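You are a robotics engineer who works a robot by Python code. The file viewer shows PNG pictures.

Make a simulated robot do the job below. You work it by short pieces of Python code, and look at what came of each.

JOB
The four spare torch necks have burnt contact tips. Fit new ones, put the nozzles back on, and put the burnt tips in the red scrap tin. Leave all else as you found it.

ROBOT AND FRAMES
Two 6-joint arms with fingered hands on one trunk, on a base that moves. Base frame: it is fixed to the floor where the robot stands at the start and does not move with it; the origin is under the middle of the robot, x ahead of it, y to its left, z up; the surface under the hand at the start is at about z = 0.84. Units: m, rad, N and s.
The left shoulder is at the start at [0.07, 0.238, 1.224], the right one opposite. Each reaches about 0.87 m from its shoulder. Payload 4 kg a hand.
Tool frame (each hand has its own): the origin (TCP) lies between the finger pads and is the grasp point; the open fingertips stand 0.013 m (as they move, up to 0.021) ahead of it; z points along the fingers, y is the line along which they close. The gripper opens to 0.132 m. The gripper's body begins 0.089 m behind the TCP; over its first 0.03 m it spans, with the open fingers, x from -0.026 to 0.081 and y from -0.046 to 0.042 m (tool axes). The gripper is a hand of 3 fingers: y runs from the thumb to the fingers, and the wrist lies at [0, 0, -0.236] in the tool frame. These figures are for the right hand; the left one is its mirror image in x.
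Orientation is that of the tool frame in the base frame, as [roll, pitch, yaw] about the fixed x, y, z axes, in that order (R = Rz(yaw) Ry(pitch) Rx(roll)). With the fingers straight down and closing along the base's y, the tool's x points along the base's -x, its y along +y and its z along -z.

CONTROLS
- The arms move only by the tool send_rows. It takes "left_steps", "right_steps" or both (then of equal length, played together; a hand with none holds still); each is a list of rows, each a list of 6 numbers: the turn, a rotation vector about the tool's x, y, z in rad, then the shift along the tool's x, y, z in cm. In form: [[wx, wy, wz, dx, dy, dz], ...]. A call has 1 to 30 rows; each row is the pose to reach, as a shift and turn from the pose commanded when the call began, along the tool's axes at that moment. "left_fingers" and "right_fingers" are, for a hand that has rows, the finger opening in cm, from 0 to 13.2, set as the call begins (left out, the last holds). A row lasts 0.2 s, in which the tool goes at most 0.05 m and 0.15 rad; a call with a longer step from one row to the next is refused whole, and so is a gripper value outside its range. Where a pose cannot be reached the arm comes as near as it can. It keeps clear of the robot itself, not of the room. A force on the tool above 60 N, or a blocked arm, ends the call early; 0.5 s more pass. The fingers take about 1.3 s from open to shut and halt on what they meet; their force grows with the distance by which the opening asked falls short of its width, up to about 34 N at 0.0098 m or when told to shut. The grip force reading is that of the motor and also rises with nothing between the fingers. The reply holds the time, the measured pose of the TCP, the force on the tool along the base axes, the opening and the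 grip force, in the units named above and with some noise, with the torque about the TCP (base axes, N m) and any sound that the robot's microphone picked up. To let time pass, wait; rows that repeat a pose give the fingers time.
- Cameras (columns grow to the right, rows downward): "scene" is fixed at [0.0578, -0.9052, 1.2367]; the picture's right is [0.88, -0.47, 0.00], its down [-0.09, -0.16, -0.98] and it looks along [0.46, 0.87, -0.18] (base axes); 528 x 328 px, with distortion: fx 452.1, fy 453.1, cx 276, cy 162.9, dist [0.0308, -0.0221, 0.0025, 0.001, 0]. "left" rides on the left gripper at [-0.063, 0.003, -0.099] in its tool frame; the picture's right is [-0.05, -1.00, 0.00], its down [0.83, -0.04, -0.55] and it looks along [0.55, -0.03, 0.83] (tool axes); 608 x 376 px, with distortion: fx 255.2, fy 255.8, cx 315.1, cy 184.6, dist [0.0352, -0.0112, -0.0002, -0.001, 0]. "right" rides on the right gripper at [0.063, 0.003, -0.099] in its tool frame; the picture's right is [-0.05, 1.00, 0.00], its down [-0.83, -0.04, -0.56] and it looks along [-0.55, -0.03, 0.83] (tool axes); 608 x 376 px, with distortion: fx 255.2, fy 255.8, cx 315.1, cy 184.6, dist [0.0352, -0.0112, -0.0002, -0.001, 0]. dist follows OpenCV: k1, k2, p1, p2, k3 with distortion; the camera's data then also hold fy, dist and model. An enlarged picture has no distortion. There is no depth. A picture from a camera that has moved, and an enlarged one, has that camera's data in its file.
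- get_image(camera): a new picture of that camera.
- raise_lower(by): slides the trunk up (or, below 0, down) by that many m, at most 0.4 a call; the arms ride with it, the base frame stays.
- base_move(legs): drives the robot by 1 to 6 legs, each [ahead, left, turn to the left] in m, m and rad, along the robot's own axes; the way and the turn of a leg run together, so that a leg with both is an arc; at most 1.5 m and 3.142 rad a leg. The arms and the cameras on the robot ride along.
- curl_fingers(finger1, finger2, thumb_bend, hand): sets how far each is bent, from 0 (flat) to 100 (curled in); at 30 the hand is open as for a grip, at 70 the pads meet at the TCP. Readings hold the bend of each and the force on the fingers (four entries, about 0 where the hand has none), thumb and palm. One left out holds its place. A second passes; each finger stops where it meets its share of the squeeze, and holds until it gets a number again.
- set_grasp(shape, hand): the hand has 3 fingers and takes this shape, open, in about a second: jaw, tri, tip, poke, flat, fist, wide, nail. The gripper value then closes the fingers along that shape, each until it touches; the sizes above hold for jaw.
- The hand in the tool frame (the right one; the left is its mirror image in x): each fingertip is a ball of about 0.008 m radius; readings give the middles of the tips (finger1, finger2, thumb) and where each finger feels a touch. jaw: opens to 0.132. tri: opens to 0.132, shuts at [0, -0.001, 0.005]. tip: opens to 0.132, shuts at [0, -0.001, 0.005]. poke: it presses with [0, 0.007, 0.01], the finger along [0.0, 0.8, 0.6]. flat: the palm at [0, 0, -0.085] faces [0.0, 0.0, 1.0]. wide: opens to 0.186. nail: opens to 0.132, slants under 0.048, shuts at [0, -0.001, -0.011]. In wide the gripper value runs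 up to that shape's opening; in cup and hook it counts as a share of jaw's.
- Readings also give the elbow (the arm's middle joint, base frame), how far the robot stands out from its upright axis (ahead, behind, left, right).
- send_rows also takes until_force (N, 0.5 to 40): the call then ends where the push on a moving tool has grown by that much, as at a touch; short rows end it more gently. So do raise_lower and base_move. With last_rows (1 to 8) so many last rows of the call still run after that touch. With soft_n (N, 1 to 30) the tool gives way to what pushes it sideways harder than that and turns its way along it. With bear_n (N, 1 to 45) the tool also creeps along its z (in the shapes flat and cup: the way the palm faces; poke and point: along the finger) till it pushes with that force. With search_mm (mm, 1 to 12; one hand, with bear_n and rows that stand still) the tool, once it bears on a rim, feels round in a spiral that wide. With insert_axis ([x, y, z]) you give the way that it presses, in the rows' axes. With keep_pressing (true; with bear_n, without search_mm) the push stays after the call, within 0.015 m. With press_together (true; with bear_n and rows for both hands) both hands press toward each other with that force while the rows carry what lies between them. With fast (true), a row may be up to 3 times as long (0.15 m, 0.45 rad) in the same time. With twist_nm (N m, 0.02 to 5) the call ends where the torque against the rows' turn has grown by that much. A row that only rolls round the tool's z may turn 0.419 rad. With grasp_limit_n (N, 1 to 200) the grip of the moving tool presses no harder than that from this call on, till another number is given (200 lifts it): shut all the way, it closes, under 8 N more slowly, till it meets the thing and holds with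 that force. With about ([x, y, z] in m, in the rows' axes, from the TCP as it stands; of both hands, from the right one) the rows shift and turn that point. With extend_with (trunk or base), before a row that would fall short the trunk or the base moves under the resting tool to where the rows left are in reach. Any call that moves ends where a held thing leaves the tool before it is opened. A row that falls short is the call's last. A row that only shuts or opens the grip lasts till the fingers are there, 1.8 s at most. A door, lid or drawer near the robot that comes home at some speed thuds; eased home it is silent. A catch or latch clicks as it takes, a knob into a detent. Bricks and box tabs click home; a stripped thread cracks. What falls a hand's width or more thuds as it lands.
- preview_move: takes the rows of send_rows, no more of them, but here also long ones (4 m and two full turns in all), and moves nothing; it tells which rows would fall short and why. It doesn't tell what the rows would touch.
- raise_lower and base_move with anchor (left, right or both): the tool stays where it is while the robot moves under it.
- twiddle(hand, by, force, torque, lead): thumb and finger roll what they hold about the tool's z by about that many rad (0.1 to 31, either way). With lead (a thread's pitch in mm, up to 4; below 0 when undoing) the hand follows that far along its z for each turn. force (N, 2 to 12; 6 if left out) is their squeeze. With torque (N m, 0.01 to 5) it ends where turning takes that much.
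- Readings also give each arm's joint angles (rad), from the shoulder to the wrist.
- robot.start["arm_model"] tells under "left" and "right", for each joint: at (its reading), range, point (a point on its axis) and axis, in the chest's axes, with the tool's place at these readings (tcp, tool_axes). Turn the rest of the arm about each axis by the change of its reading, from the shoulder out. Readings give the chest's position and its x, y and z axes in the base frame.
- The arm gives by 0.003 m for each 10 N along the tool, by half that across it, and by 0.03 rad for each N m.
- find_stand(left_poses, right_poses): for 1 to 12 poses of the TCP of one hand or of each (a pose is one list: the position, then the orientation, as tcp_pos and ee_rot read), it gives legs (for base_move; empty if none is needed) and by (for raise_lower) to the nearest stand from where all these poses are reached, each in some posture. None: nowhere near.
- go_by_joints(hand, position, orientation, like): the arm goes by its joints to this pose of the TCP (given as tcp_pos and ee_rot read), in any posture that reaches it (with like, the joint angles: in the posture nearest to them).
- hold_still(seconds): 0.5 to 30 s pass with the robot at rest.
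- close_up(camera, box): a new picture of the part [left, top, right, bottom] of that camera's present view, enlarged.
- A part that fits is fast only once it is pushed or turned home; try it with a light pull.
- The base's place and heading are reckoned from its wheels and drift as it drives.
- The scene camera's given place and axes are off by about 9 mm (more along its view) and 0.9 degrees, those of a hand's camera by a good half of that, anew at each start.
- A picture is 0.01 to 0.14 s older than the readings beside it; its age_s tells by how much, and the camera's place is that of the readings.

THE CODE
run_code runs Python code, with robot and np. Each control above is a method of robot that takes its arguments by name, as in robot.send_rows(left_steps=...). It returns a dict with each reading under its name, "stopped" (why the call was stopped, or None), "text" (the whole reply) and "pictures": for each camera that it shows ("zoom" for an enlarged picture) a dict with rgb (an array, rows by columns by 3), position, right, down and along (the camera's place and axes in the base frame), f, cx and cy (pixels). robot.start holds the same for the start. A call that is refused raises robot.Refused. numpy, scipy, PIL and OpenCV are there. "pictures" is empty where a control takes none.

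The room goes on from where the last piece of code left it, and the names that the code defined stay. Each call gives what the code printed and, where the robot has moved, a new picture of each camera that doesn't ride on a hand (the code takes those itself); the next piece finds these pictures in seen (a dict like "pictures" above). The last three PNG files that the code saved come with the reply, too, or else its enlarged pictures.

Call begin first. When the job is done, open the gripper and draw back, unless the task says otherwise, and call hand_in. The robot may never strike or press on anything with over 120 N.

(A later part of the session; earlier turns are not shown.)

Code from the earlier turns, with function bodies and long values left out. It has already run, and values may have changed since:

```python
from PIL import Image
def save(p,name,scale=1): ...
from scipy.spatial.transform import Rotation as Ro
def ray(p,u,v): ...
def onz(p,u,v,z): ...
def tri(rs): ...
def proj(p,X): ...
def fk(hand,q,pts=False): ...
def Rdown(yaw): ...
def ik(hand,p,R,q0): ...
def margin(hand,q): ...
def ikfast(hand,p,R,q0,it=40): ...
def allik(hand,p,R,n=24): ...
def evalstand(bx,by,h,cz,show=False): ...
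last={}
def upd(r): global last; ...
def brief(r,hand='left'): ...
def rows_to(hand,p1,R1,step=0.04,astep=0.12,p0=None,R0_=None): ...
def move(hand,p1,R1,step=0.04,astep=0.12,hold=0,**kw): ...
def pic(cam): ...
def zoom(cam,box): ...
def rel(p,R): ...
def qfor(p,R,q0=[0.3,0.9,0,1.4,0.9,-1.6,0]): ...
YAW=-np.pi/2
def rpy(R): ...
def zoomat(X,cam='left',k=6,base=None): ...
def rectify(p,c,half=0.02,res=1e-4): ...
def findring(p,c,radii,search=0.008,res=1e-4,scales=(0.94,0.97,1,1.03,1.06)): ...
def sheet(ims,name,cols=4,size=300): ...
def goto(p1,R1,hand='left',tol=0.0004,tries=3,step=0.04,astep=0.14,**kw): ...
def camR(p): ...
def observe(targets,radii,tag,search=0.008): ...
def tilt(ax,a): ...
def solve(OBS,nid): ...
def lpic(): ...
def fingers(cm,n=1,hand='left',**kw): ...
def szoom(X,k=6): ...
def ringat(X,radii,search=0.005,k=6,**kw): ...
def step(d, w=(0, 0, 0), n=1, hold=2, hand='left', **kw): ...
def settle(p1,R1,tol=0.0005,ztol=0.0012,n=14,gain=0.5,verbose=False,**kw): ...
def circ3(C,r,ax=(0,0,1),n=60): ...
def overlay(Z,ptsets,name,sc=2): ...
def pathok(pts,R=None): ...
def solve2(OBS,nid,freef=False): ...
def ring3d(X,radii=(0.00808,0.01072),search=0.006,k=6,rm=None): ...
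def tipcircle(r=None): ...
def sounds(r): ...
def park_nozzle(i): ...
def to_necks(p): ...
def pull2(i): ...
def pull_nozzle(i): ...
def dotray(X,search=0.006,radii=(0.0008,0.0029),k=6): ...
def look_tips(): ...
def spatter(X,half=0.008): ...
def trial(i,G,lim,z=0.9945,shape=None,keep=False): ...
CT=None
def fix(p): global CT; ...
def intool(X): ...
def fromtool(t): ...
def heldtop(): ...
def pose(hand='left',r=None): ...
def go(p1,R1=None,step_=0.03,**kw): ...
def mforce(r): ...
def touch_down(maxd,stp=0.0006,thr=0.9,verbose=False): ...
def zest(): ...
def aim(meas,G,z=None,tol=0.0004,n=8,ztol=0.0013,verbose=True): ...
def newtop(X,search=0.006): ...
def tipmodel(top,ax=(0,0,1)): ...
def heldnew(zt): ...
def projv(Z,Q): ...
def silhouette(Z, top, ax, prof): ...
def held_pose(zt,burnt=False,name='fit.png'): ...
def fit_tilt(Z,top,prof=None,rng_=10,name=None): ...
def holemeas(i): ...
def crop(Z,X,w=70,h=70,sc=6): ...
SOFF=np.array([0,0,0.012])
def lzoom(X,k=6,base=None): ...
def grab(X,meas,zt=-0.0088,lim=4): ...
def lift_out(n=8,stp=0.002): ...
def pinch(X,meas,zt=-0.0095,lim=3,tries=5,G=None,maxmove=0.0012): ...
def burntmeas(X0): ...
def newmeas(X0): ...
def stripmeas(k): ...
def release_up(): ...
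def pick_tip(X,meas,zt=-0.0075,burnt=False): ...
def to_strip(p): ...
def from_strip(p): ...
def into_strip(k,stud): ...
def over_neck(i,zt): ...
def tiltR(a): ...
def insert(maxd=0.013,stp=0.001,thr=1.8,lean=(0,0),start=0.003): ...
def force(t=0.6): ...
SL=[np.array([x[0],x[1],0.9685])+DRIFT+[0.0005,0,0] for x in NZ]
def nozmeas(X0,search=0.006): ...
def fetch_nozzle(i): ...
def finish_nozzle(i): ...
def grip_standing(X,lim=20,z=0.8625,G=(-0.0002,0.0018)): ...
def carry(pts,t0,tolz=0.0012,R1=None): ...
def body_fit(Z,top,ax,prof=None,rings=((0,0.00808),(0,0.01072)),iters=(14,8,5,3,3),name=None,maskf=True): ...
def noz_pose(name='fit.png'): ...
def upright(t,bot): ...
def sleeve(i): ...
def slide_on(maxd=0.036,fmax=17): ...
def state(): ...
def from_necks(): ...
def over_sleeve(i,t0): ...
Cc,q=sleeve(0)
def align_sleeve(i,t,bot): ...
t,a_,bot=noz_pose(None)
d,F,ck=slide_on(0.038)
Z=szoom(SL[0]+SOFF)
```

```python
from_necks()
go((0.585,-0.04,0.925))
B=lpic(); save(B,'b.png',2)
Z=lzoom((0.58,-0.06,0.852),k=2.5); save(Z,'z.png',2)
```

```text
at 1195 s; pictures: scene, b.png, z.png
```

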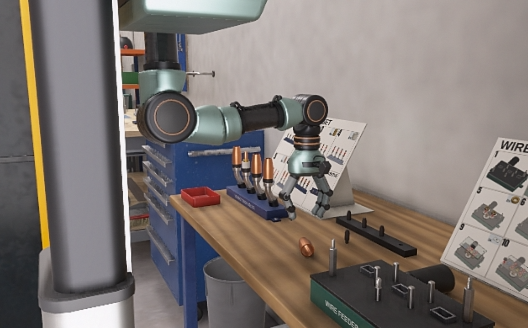

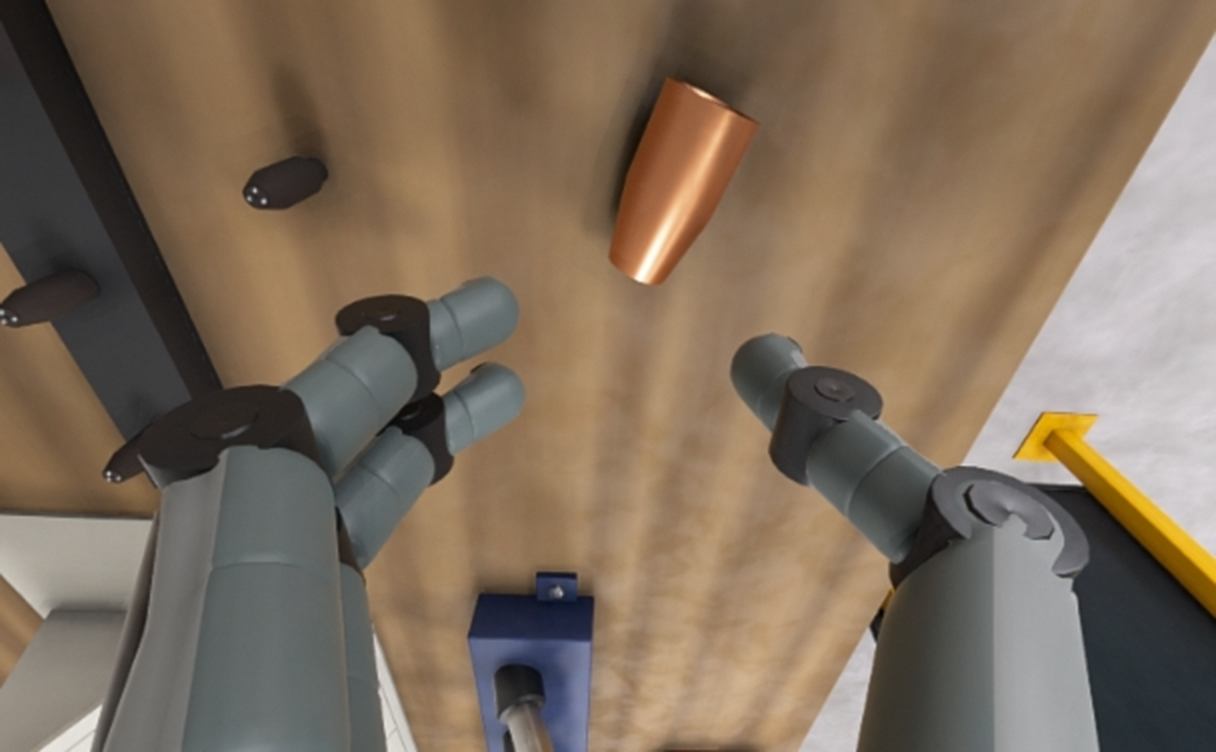

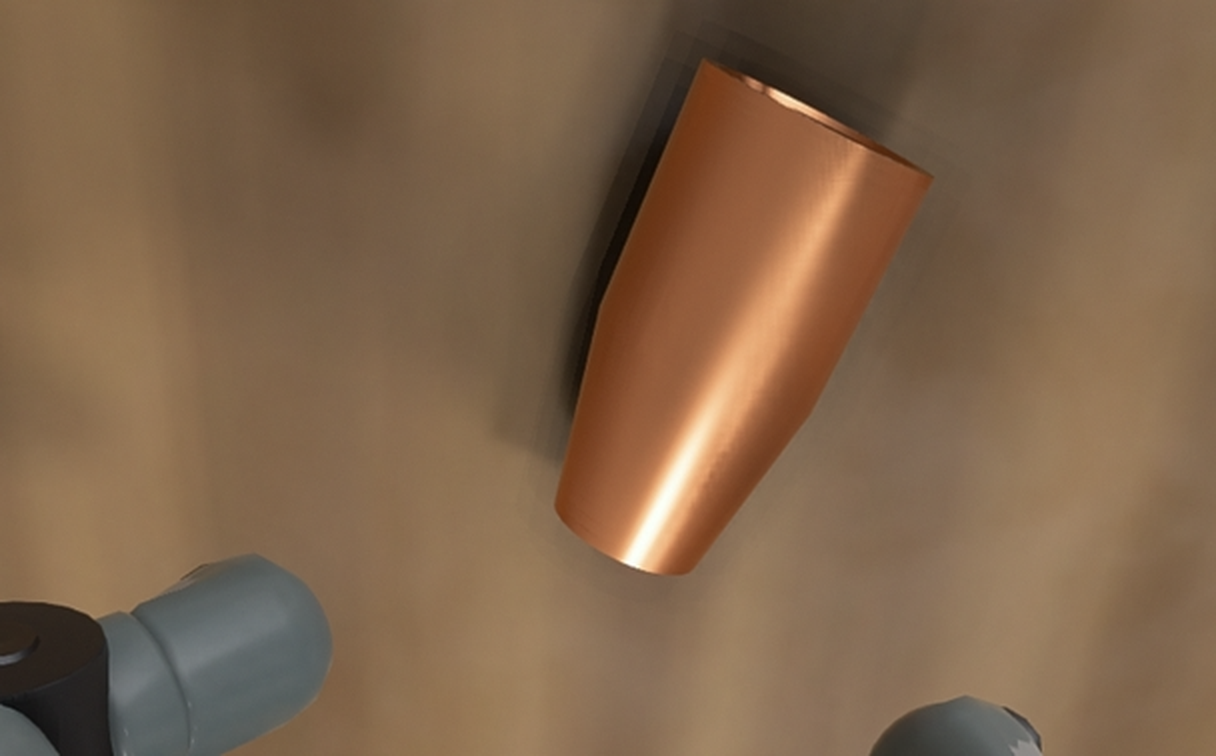

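```python
ZB=0.837; ZN=ZB+0.0148
pts=[onz(Z,u/2,v/2,ZN) for u,v in [(703,58),(934,178),(601,305),(812,412),(556,508),(692,571)]]
for p in pts: print(p)
NB=(pts[0]+pts[1])/2; NT=(pts[4]+pts[5])/2; NA=(NT-NB)/np.linalg.norm(NT-NB); print(NB,NT,np.linalg.norm(NT-NB),NA,np.degrees(np.arctan2(NA[1],NA[0])),np.linalg.norm(pts[0]-pts[1]))
def Rpick(axis,alpha,cone_to_cam):
    # hand leans by alpha toward the cone; tool x along +-axis
    axis=np.array(axis,float); z=-(np.cos(alpha)*np.array([0,0,1.])+np.sin(alpha)*axis); x=np.cos(alpha)*axis-np.sin(alpha)*np.array([0,0,1.])
    if cone_to_cam: x=-x
    return np.array([x,np.cross(z,x),z]).T
def erect(axis,f):
    n=np.cross(axis,[0,0,1.]); return Ro.from_rotvec(n*f*np.pi/2).as_matrix()
def track(poses,q):
    worst=9; qs=[]
    for p,R in poses:
        q2,e,m=qfor(p,R,q)
        if e>1e-3: return -1,qs
        if qs and np.abs(q2-q).max()>0.7: return -2,qs
        q=q2; qs.append(q); worst=min(worst,m,3.0-abs(q[6]))
    return worst,qs
q0=np.array(last['left_joint angles'])
az0=np.arctan2(NA[1],NA[0])
for ctc in (False,True):
  for az in np.radians([np.degrees(az0),30,0,-30,-90,120,150,180]):
    ax=np.array([np.cos(az),np.sin(az),0])
    for al in (20,40):
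        al_=np.radians(al); P=np.array([0.57,-0.02,0.857]); Rp=Rpick(ax,al_,ctc)
        best=None
        for s7 in (-2,0,2):
            qq=q0.copy(); qq[6]=s7; q,e,m=qfor(P,Rp,qq)
            if e<1e-3 and abs(q[6])<3: best=q
        if best is None: print(ctc,round(np.degrees(az)),al,'no pick'); continue
        w,qs=track([(P+[0,0,0.03],erect(ax,f)@Rp) for f in np.linspace(0,1,16)]+[(P+[0,0,0.005],erect(ax,1)@Rp)],best)
        print(ctc,round(np.degrees(az)),al,'margin',round(w,2),best.round(2),qs[-1].round(2) if qs else None,len(qs))
```

```text
[ 0.5707 -0.0966  0.8518]
[ 0.5416 -0.0853  0.8518]
[ 0.5812 -0.0686  0.8518]
[ 0.5525 -0.0563  0.8518]
[ 0.5862 -0.0412  0.8518]
[ 0.5665 -0.0327  0.8518]
[ 0.5562 -0.091   0.8518] [ 0.5764 -0.0369  0.8518] 0.05769478208197143 [0.3502 0.9367 0.    ] 69.49826261050318 0.03120196968745605
False 69 20 margin -1 [-0.05  0.15  0.    1.47  0.48 -1.55 -0.39] [-0.27 -0.39  0.    1.67 -0.86 -1.23 -0.26] 9
False 69 40 margin -1 [ 0.1   0.26  0.    1.12  0.89 -1.59 -0.57] [-0.26 -0.37  0.    1.68 -0.8  -1.26 -0.29] 12
False 30 20 margin 0.05 [ 0.08  0.06  0.    1.33  0.23 -1.72 -1.05] [-0.43 -0.29  0.    1.22 -2.37 -0.69  0.8 ] 17
False 30 40 margin 0.05 [ 0.38  0.11  0.    0.78  0.4  -1.8  -1.15] [-0.51 -0.32  0.    1.57 -1.34 -0.47 -0.24] 17
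False 0 20 margin 0.15 [ 0.12 -0.04  0.    1.29 -0.03 -1.76 -1.55] [-0.53 -0.05  0.    1.34 -0.    0.41 -1.61] 17
False 0 40 margin 0.04 [ 0.48 -0.03  0.    0.63 -0.   -1.81 -1.54] [-0.58 -0.06  0.    1.66 -0.06 -0.2  -1.56] 17
False -30 20 margin -0.95 [ 0.09 -0.13  0.    1.32 -0.29 -1.72 -2.05] [-0.45  0.21  0.    1.27  2.31 -0.64 -3.95] 17
False -30 40 margin 0.08 [ 0.41 -0.16  0.    0.72 -0.41 -1.8  -1.93] [-0.52  0.21  0.    1.61  1.18 -0.47 -2.83] 17
False -90 20 no pick
False -90 40 margin -1 [-0.06 -0.38  0.    1.24 -1.12 -1.38 -2.8 ] None 0
False 120 20 margin -1 [-0.26  0.16  0.    1.67  0.48 -1.23  0.47] [ 0.52 -0.31  0.    0.37 -0.91 -1.79  1.03] 14
False 120 40 margin 0.08 [-0.32  0.32  0.    1.53  1.07 -0.97  0.16] [ 0.38 -0.3   0.    0.62 -0.88 -1.72  0.93] 17
False 150 20 margin -1 [-0.35  0.08  0.    1.75  0.26 -1.09  1.01] [ 0.46 -0.17  0.    0.68 -0.45 -1.91  1.21] 12
False 150 40 margin -1 [-0.49  0.18  0.    1.68  0.72 -0.63  0.73] [ 0.6  -0.17  0.    0.4  -0.43 -1.85  1.28] 16
False 180 20 margin -1 [-0.38 -0.06  0.    1.77 -0.06 -1.04  1.57] [ 0.55 -0.03  0.    0.57  0.   -1.92  1.6 ] 12
False 180 40 margin -1 [-0.54 -0.06  0.    1.73 -0.05 -0.49  1.57] [ 0.49 -0.03  0.    0.69 -0.   -1.95  1.6 ] 15
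True 69 20 margin -1 [-0.05  0.15  0.    1.47  0.48 -1.55  2.75] [-0.27 -0.39  0.    1.67 -0.86 -1.23  2.88] 9
True 69 40 margin -1 [ 0.1   0.26  0.    1.12  0.89 -1.59  2.57] [-0.26 -0.37  0.    1.68 -0.8  -1.26  2.86] 12
True 30 20 margin -0.94 [ 0.08  0.06  0.    1.33  0.23 -1.72  2.09] [-0.43 -0.29  0.    1.22 -2.37 -0.69  3.94] 17
True 30 40 margin 0.05 [ 0.38  0.11  0.    0.78  0.4  -1.8   1.99] [-0.51 -0.32  0.    1.57 -1.34 -0.47  2.9 ] 17
True 0 20 margin 0.15 [ 0.12 -0.04  0.    1.29 -0.03 -1.76  1.59] [-0.53 -0.05  0.    1.34 -0.    0.41  1.53] 17
True 0 40 margin 0.04 [ 0.48 -0.03  0.    0.63 -0.   -1.81  1.6 ] [-0.58 -0.06  0.    1.66 -0.06 -0.2   1.58] 17
True -30 20 margin 0.19 [ 0.09 -0.13  0.    1.32 -0.29 -1.72  1.09] [-0.45  0.21  0.    1.27  2.31 -0.64 -0.8 ] 17
True -30 40 margin 0.08 [ 0.41 -0.16  0.    0.72 -0.41 -1.8   1.21] [-0.52  0.21  0.    1.61  1.18 -0.47  0.32] 17
True -90 20 margin 0.1 [-0.13 -0.27  0.    1.52 -0.63 -1.41  0.08] [ 0.4   0.33  0.    0.19  1.45 -1.59 -1.  ] 17
True -90 40 margin -1 [-0.06 -0.38  0.    1.24 -1.12 -1.38  0.34] None 0
True 120 20 margin -1 [-0.26  0.16  0.    1.67  0.48 -1.23 -2.67] [ 0.52 -0.31  0.    0.36 -0.91 -1.79 -2.11] 14
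True 120 40 margin 0.08 [-0.32  0.32  0.    1.53  1.07 -0.97 -2.98] [ 0.38 -0.3   0.    0.61 -0.88 -1.72 -2.21] 17
True 150 20 margin -1 [-0.35  0.08  0.    1.75  0.26 -1.09 -2.13] [ 0.46 -0.17  0.    0.68 -0.45 -1.91 -1.93] 12
True 150 40 margin -1 [-0.49  0.18  0.    1.68  0.72 -0.63 -2.42] [ 0.6  -0.17  0.    0.39 -0.42 -1.85 -1.86] 16
True 180 20 margin -1 [-0.38 -0.06  0.    1.77 -0.06 -1.04 -1.58] [ 0.55 -0.03  0.    0.57  0.   -1.92 -1.54] 12
True 180 40 margin -1 [-0.54 -0.06  0.    1.73 -0.05 -0.49 -1.58] [ 0.49 -0.03  0.    0.68 -0.   -1.94 -1.54] 15
at 1195 s; pictures: none, as the robot has not moved
```

```python
AL=np.radians(22)
def tcp_for(center,R): return np.array(center)-R@np.array([0,0.0005,0.005])
Gc=NB+NA*0.023; Rp=Rpick(NA,AL,True)
azf=np.radians(-45); AXF=np.array([np.cos(azf),np.sin(azf),0]); SPOT=np.array([0.55,0.0,0])
path=[(tcp_for(Gc+[0,0,h],Rp),Rp) for h in (0.05,0.025,0,0.01,0.02)]
for f in np.linspace(0,1,14)[1:]:
    az=az0+(azf-az0)*f; R=Rpick([np.cos(az),np.sin(az),0],AL,True); c=(1-f)*Gc+f*SPOT; c[2]=ZN+0.02; path.append((tcp_for(c,R),R))
Rf0=Rpick(AXF,AL,True)
for f in np.linspace(0,1,16)[1:]:
    R=erect(AXF,f)@Rf0; path.append((tcp_for([SPOT[0],SPOT[1],ZN+0.02],R),R))
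Rf=R; path.append((tcp_for([SPOT[0],SPOT[1],ZB+0.022],R),R)); path.append((path[-1][0]-0.05*Rf[:,2]+[0,0,0.01],R))
qq=q0.copy(); qq[6]=2.7; q,e,m=qfor(*path[0],qq)
w,qs=track(path,q); print(w,len(qs),len(path))
ch=np.array(last['chest position'])
for q in qs[::3]+qs[-2:]: P=fk('left',q,True)[2]+ch; print(q.round(2),'elbow',P[3].round(2),'wrist',P[5].round(2))
```

```text
0.15515244968743613 35 35
[-0.08  0.06  0.    1.66  0.42 -1.71  2.82] elbow [0.28 0.02 1.15] wrist [0.59 0.02 1.13]
[-0.06  0.05  0.    1.52  0.41 -1.59  2.77] elbow [0.28 0.02 1.15] wrist [0.59 0.02 1.09]
[-0.    0.04  0.    1.48  0.35 -1.72  2.49] elbow [0.3  0.01 1.15] wrist [0.62 0.02 1.1 ]
[ 0.07 -0.    0.    1.4   0.17 -1.82  2.04] elbow [ 0.33 -0.    1.16] wrist [ 0.64 -0.    1.1 ]
[ 0.09 -0.06  0.    1.38 -0.06 -1.85  1.57] elbow [ 0.33 -0.02  1.16] wrist [ 0.64 -0.03  1.1 ]
[ 0.05 -0.12  0.    1.42 -0.29 -1.81  1.11] elbow [ 0.32 -0.04  1.16] wrist [ 0.63 -0.05  1.1 ]
[-0.07 -0.13  0.    1.57 -0.32 -1.7   0.79] elbow [ 0.28 -0.04  1.15] wrist [ 0.6  -0.04  1.1 ]
[-0.24  0.03  0.    1.77  0.05 -1.51  0.8 ] elbow [0.23 0.01 1.16] wrist [0.54 0.01 1.11]
[-0.4   0.22  0.    1.83  0.46 -1.17  0.78] elbow [0.18 0.07 1.17] wrist [0.49 0.06 1.1 ]
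[-0.51  0.36  0.    1.74  0.95 -0.78  0.51] elbow [0.16 0.11 1.2 ] wrist [0.44 0.11 1.06]
[-0.51  0.39  0.    1.5   1.72 -0.67 -0.2 ] elbow [0.16 0.12 1.2 ] wrist [0.41 0.14 1.01]
[-0.41  0.35  0.    1.19  2.15 -0.87 -0.68] elbow [0.18 0.11 1.19] wrist [0.39 0.16 0.95]
[-0.41  0.35  0.    1.19  2.15 -0.87 -0.68] elbow [0.18 0.11 1.19] wrist [0.39 0.16 0.95]
[-0.55  0.47  0.    1.33  2.28 -0.85 -0.69] elbow [0.15 0.14 1.21] wrist [0.36 0.19 0.98]
at 1195 s; pictures: none, as the robot has not moved
```

```python
def rows_path(poses,p=None,R=None):
    if p is None: p,R=pose()
    return [list(map(float,np.r_[Ro.from_matrix(R.T@Rk).as_rotvec(),R.T@(np.array(pk)-p)*100])) for pk,Rk in poses]
yawp=az0+np.pi/2   # Rdown(yaw): tool x = -axis
H=np.array([0.575,-0.04,0.925])
pre=[(H,Rdown(YAW+f*(az0-YAW))) for f in (0.33,0.66,1)]
print(np.round(Rdown(az0)[:,0],2),-NA)
print(robot.preview_move(left_steps=rows_path(pre+path[0:3]+path[4::2]+path[-1:]))['text'])
```

```text
[-0.35 -0.94  0.  ] [-0.3502 -0.9367 -0.    ]
every row is in reach
left fingertips at the last pose, as now bent (base frame): [[0.546, 0.052, 0.901], [0.54, 0.059, 0.879], [0.495, 0.009, 0.89]]
at 1195 s; pictures: scene
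```

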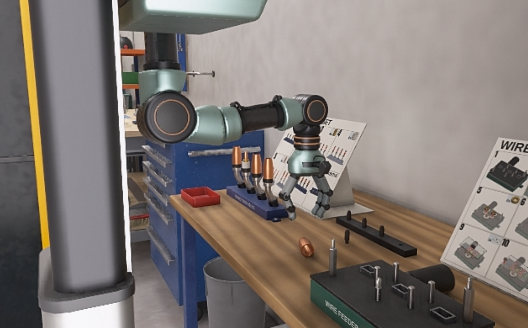

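```python
go(H,Rdown(YAW+0.5*(az0-YAW))); go(H,Rdown(az0)); print(last['left_joint angles'])
go(tcp_for(Gc+[0,0,0.04],Rp),Rp); print(last['left_joint angles'])
Z=lzoom(Gc,k=2.5)
ctr=lambda top,ax,h: top-ax*h
overlay(Z,[circ3(NB+NA*h,r,NA) for h,r in [(0,0.0148),(0.035,0.0148),(0.059,0.0107)]],'o.png')
top,ax,q=body_fit(Z,NB+NA*0.059,NA,rings=((0,0.01072),),name='fit.png',iters=(20,12,8,5,3)); print(top,ax,q,top-ax*0.036,Gc)
```

```text
[-0.162, -0.136, 0.0, 1.857, -0.133, -1.686, 2.752]
[-0.093, 0.052, 0.0, 1.649, 0.417, -1.686, 2.822]
[ 0.5783 -0.0441  0.849 ] [ 0.3392  0.939  -0.0572] 0.5298507462686567 [ 0.5661 -0.0779  0.8511] [ 0.5642 -0.0694  0.8518]
at 1202 s; pictures: scene, o.png, fit.png
```

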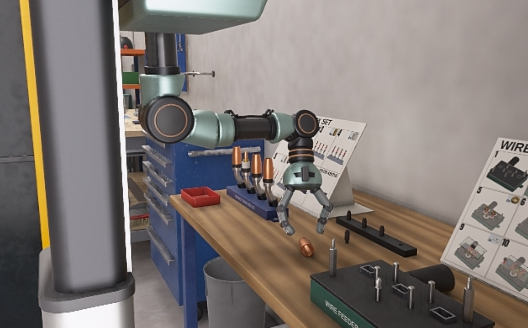

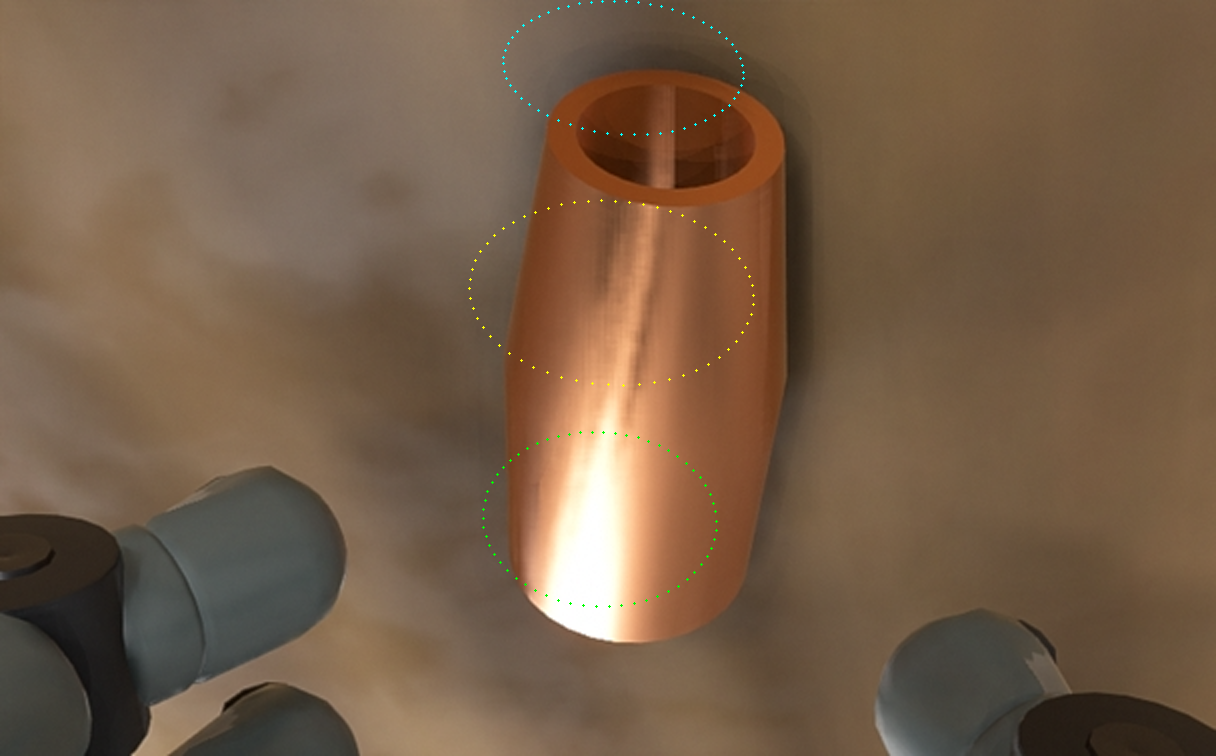

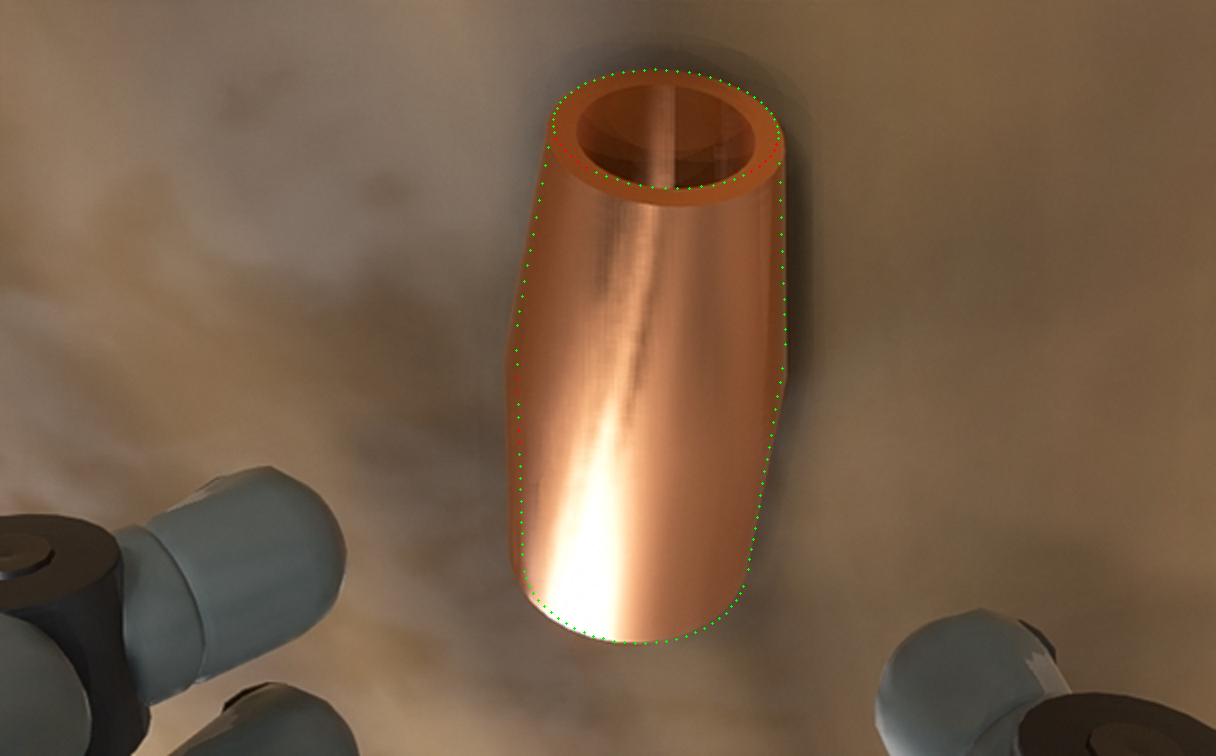

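```python
def lying_fit(name='fit.png',top0=None,ax0=None):
    Z=lzoom(top0-ax0*0.03,k=2.3)
    top,ax,q=body_fit(Z,top0,ax0,name=name,iters=(16,10,8,5,3,3)); print('top',top,'ax',ax,'q',round(q,2),'centre in tool',(intool(top-ax*0.036)*1000).round(1),'axis in tool',(CT[1].T@ax).round(3)); return top,ax
top0=onz(Z,666/2,137/2,0.853); print(top0)
top,ax=lying_fit('fit.png',top0,NA)
```

```text
[ 0.5787 -0.0429  0.853 ]
top [ 0.5789 -0.042   0.8539] ax [0.3447 0.9387 0.0107] q 0.87 centre in tool [-11.2  -2.2  43.5] axis in tool [-0.923  0.001 -0.386]
at 1202 s; pictures: fit.png
```

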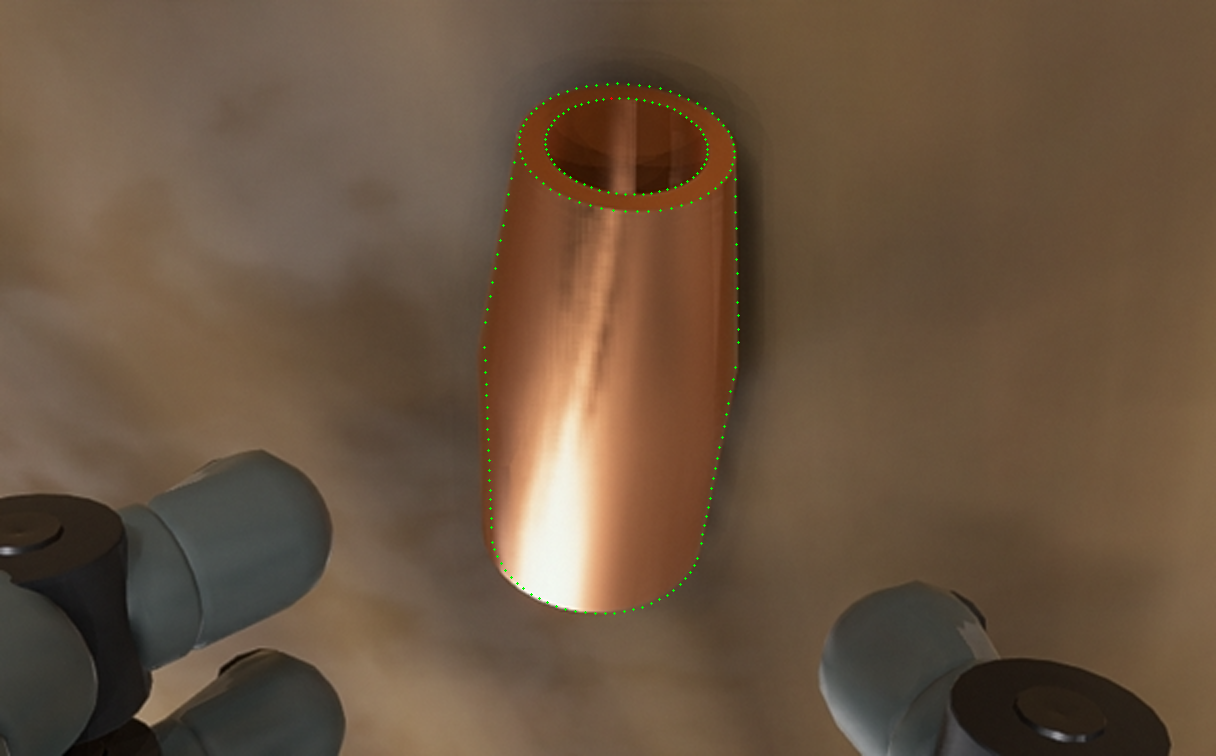

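```python
def to_center(dz=0):
    global top,ax
    e=(top-ax*0.036)-fromtool([0.0003,0.001,0.0045])+[0,0,dz]
    r=step(e,n=max(1,int(np.linalg.norm(e)/0.004)),until_force=3); print('moved',(e*1000).round(1),sounds(r))
    upd(robot.hold_still(seconds=0.5)); print(mforce(last)); top,ax=lying_fit('fit.png',top,ax); return r
to_center(0.012); to_center(0.001)
save(szoom(top-ax*0.036+SOFF,k=6),'z0.png',2)
```

```text
moved [  1.5  -4.9 -28.5] []
[-0.32 -0.29 -0.24]
top [ 0.5792 -0.0393  0.8536] ax [0.3421 0.9395 0.0164] q 0.86 centre in tool [-5.2  1.1 15.4] axis in tool [-0.921  0.001 -0.391]
moved [  0.3   1.  -11.1] ["stopped in row 3 (left hand): the force on the tool changed by as much as was asked; the commanded pose now lies on the row's line, as far along as the tool got"]
[0.16 0.42 0.08]
top [ 0.5788 -0.0406  0.8545] ax [0.3442 0.9388 0.0155] q 0.89 centre in tool [-2.3  1.3  5.4] axis in tool [-0.921  0.002 -0.389]
at 1206 s; pictures: scene, fit.png, z0.png
```

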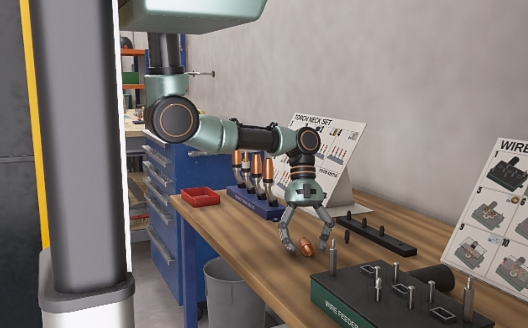

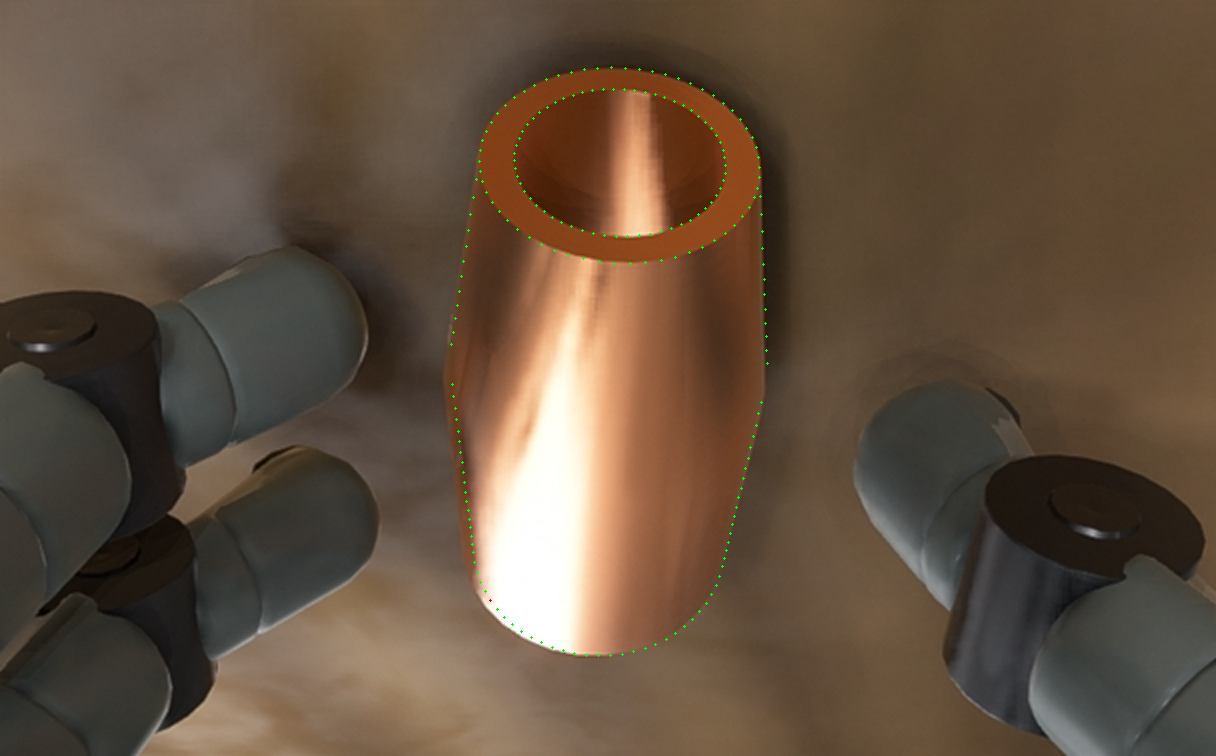

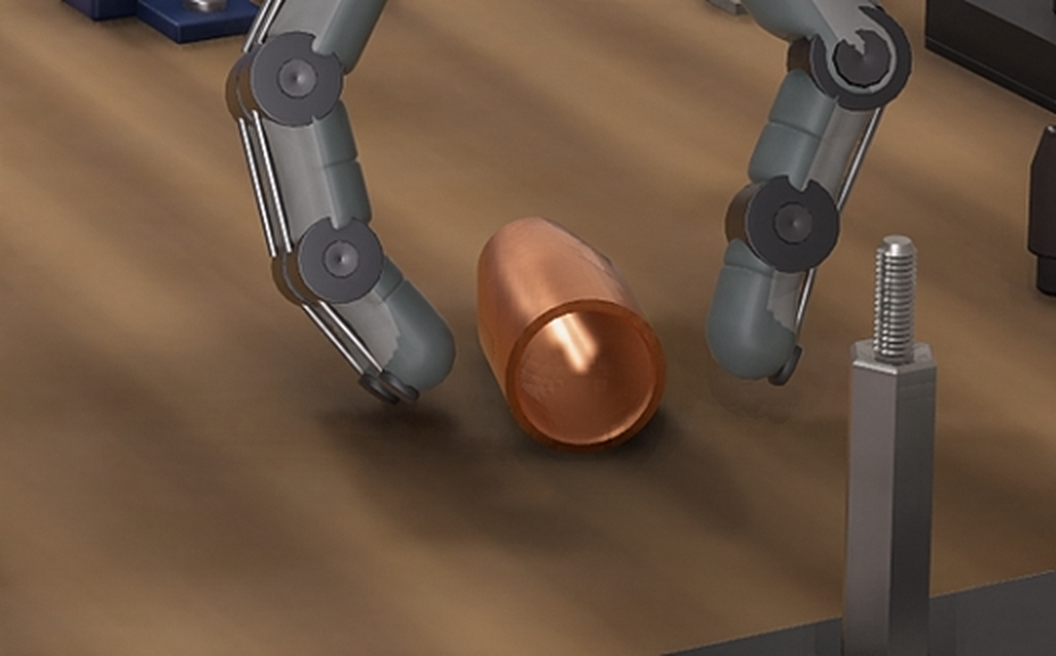

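```python
step(NA*0.002+[0,0,0.0008],hold=2)
r=fingers(0,3,grasp_limit_n=10); upd(robot.hold_still(seconds=1)); brief(last); print(last['left_fingertips'],last['left_finger forces'])
top,ax=lying_fit('fit0.png',top,ax); tt=intool(top); at=CT[1].T@ax
def held_lying(name=None):
    global tt,at
    lpic(); Z=lzoom(fromtool(tt-at*0.03),k=2.3)
    top,ax,q=body_fit(Z,fromtool(tt),CT[1]@at,name=name,iters=(12,8,5,3,3)); tt=intool(top); at=CT[1].T@ax
    print(' centre',((tt-at*0.036)*1000).round(1),'axis tool',at.round(3),'world',ax.round(3),'q',round(q,2),'g',last['left_grip_force'],last['left_finger forces'],'F',mforce(last)); return top,ax
step((0,0,0.004),n=2); held_lying()
for k in range(3):
    upd(robot.hold_still(seconds=2)); held_lying('fit.png')
```

```text
t=1209.5 left p [ 0.5646 -0.0705  0.8596] rpy [ 3.138 -0.386 -1.923] F [0.0, 0.3, 0.6] T [0.03, 0.04, 0.01] w 0.0254 g 9.9 stop: None
[[-0.0122, 0.0197, 0.0046], [0.012, 0.0192, 0.0043], [-0.0001, -0.0229, 0.0035]] [5.0, 3.6, 0.1, 0.1, 8.8, 0.0]
top [ 0.5807 -0.0399  0.8551] ax [0.3598 0.9329 0.0154] q 0.86 centre in tool [ 0.3 -0.6  6.6] axis in tool [-0.921 -0.016 -0.388]
 centre [ 0.2 -0.7  6.9] axis tool [-0.918 -0.017 -0.396] world [0.361 0.932 0.025] q 0.86 g 9.9 [5.2, 3.5, 0.1, 0.1, 8.4, 0.1] F [-0.53  0.19 -1.14]
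 centre [ 0.2 -0.6  6.8] axis tool [-0.918 -0.017 -0.397] world [0.361 0.932 0.025] q 0.86 g 10.0 [5.1, 3.4, 0.0, 0.0, 8.3, 0.1] F [-0.07  0.   -1.05]
 centre [ 0.2 -0.7  6.8] axis tool [-0.918 -0.016 -0.397] world [0.36  0.932 0.025] q 0.87 g 9.6 [5.0, 3.4, 0.0, 0.0, 8.3, 0.0] F [ 0.04 -0.08 -0.89]
 centre [ 0.2 -0.7  6.8] axis tool [-0.918 -0.016 -0.397] world [0.36  0.932 0.025] q 0.86 g 10.0 [5.0, 3.4, 0.0, 0.0, 8.3, 0.0] F [ 0.08  0.14 -0.84]
at 1216 s; pictures: scene, fit0.png, fit.png
```

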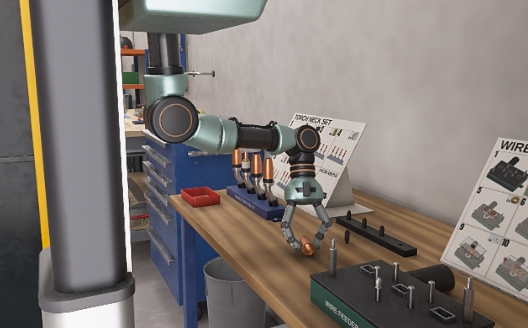

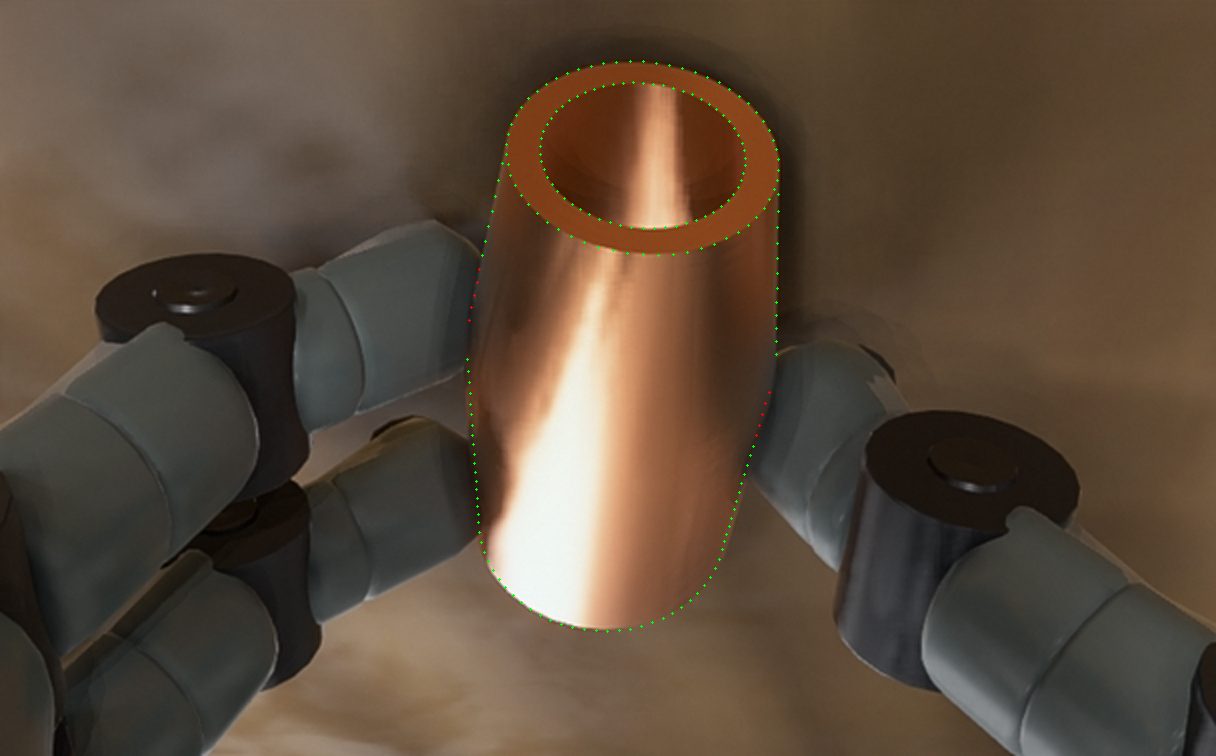

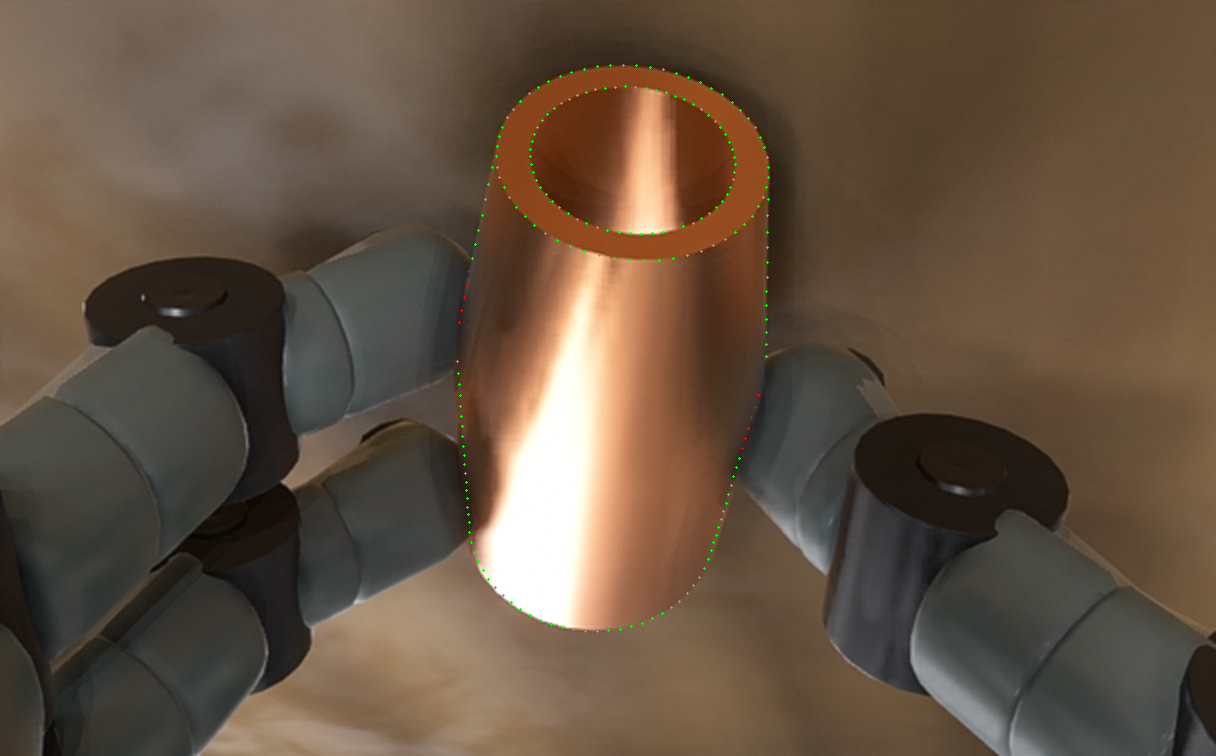

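```python
def run_path(poses):
    rows=rows_path(poses); rows+=[rows[-1]]
    pv=robot.preview_move(left_steps=rows)['text'].split('\n')[0]
    assert 'every row' in pv,pv
    r=upd(robot.send_rows(left_steps=rows)); 
    if r['stopped']: brief(r); raise RuntimeError(r['stopped'])
    print(r['left_tcp_pos'],r['left_joint angles'],sounds(r)); return r
ZC=0.876
c0=fromtool([0,0.0005,0.005]); c0[2]=ZC
run_path([(tcp_for([c0[0],c0[1],z],Rp),Rp) for z in (0.866,0.871,ZC)]); held_lying()
seg=[]
for f in np.linspace(0,1,27)[1:]:
    az=az0+(azf-az0)*f; R=Rpick([np.cos(az),np.sin(az),0],AL,True); c=(1-f)*c0+f*SPOT; c[2]=ZC; seg.append((tcp_for(c,R),R))
run_path(seg[:13]); held_lying(); run_path(seg[13:]); held_lying()
seg=[]
for f in np.linspace(0,1,31)[1:]:
    R=erect(AXF,f)@Rf0; seg.append((tcp_for([SPOT[0],SPOT[1],ZC],R),R))
for k in range(3):
    run_path(seg[10*k:10*k+10]); top,ax=held_lying('fit.png')
save(szoom(np.array([SPOT[0],SPOT[1],0.87])+SOFF,k=3),'z0.png',2)
```

```text
[0.5649, -0.0721, 0.8815] [-0.084, 0.042, 0.0, 1.593, 0.403, -1.641, 2.801] []
 centre [ 0.3 -1.   6.9] axis tool [-0.912 -0.023 -0.409] world [0.366 0.93  0.036] q 0.85 g 10.2 [5.7, 3.2, 0.0, 0.0, 8.7, 0.1] F [ 0.2  0.2 -0.5]
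[0.5589, -0.0376, 0.8811] [0.077, -0.038, 0.0, 1.414, 0.051, -1.864, 1.799] []
 centre [ 0.2 -1.   6.9] axis tool [-0.91  -0.024 -0.414] world [0.983 0.181 0.044] q 0.84 g 10.0 [5.6, 3.2, 0.1, 0.0, 8.7, 0.0] F [-0.2 -0.2 -0.5]
[0.5485, -0.0017, 0.8825] [-0.033, -0.169, 0.0, 1.524, -0.44, -1.77, 0.784] []
 centre [ 0.2 -1.   7.1] axis tool [-0.907 -0.027 -0.42 ] world [ 0.685 -0.728  0.046] q 0.85 g 9.6 [5.6, 3.2, 0.0, 0.0, 8.7, 0.1] F [ 0.7  1.1 -1.7]
[0.5482, 0.0011, 0.8817] [-0.311, 0.098, 0.0, 1.836, 0.19, -1.419, 0.817] []
 centre [ 0.2 -1.   6.9] axis tool [-0.906 -0.027 -0.423] world [ 0.575 -0.608  0.548] q 0.85 g 10.1 [5.7, 3.2, 0.0, 0.0, 8.6, 0.0] F [-0.1  0.1 -0.4]
[0.5478, 0.0029, 0.8788] [-0.525, 0.379, 0.0, 1.763, 0.944, -0.778, 0.529] []
 centre [ 0.3 -1.1  7.1] axis tool [-0.904 -0.027 -0.428] world [ 0.296 -0.339  0.893] q 0.89 g 9.8 [5.5, 3.1, 0.0, 0.0, 8.7, 0.0] F [-0.2  1.1 -0.1]
[0.5473, 0.0024, 0.8785] [-0.468, 0.375, 0.0, 1.312, 2.142, -0.822, -0.621] []
 centre [ 0.4 -1.1  7.1] axis tool [-0.902 -0.027 -0.43 ] world [-0.065  0.026  0.998] q 0.88 g 9.6 [5.3, 3.2, 0.1, 0.1, 8.4, 0.0] F [ 0.2  0.2 -1.5]
at 1231 s; pictures: scene, fit.png, z0.png
```

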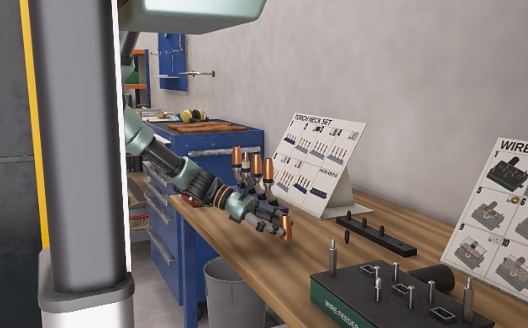

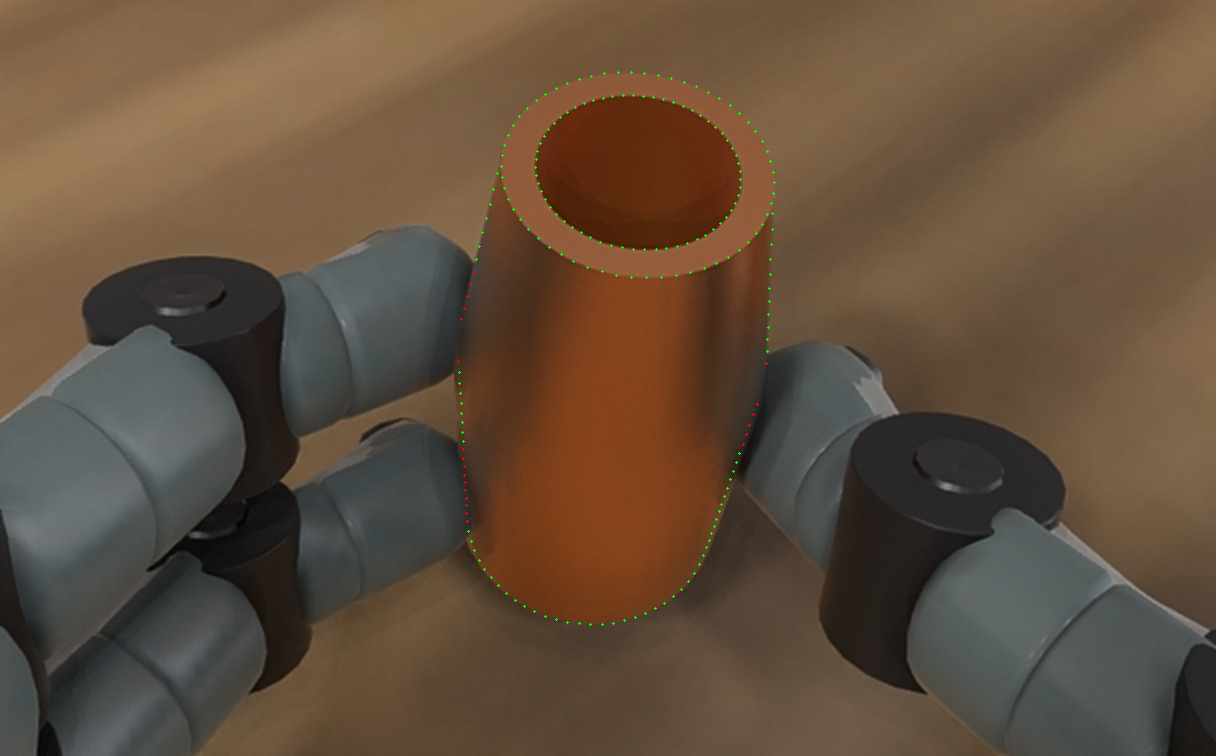

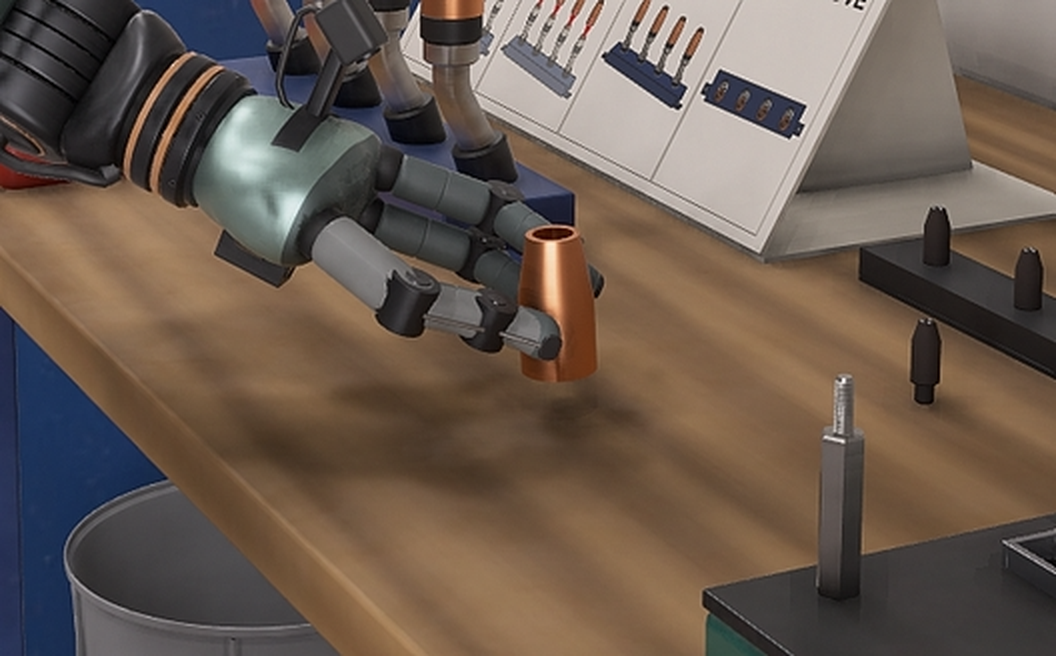

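```python
step((0,0,0),np.cross(ax,[0,0,1]),n=3); top,ax=held_lying()
h=top[2]-0.059-0.839; print('height',h)
step((0,0,-(h-0.004)),n=5,until_force=3)
print(touch_down(0.012,stp=0.0008,thr=1.5,verbose=True)); top,ax=held_lying()
a=szoom(np.array([SPOT[0],SPOT[1],0.86])+SOFF,k=5)['rgb']
fingers(3.4,2); fingers(5.5,2); lpic(); Rh=CT[1].copy()
step(-Rh[:,2]*0.045+[0,0,0.01],n=8)
b=szoom(np.array([SPOT[0],SPOT[1],0.86])+SOFF,k=5)['rgb']; sheet([a,b],'s.png',2,750)
```

```text
centre [ 0.3 -1.1  7.1] axis tool [-0.902 -0.028 -0.431] world [-0.002  0.001  1.   ] q 0.88 g 9.7 [5.3, 3.1, 0.0, 0.1, 8.4, 0.0] F [-0.23  0.17 -1.29]
height 0.01436400845200314
    0.8 [ 0.17  0.27 -0.19] []
    1.6 [-0.04  0.46 -0.11] []
    2.4 [-0.03  0.48 -0.13] []
    3.2 [ 0.17  0.18 -0.18] []
    4.0 [-0.23  0.56 -0.16] []
    4.8 [ 0.37  0.13 -0.15] []
    5.6 [-0.03  0.28 -0.23] []
    6.4 [-0.23  0.47  1.32] []
    7.2 [-0.62  0.7   2.48] []
(0.0072000000000000015, array([-0.71,  0.85,  2.43]))
 centre [-0.  -1.2  6.8] axis tool [-0.898 -0.026 -0.44 ] world [-0.008  0.009  1.   ] q 0.86 g 10.2 [5.3, 3.3, 0.0, 0.1, 8.8, 0.0] F [-0.74  0.62  1.75]
at 1250 s; pictures: scene, s.png
```

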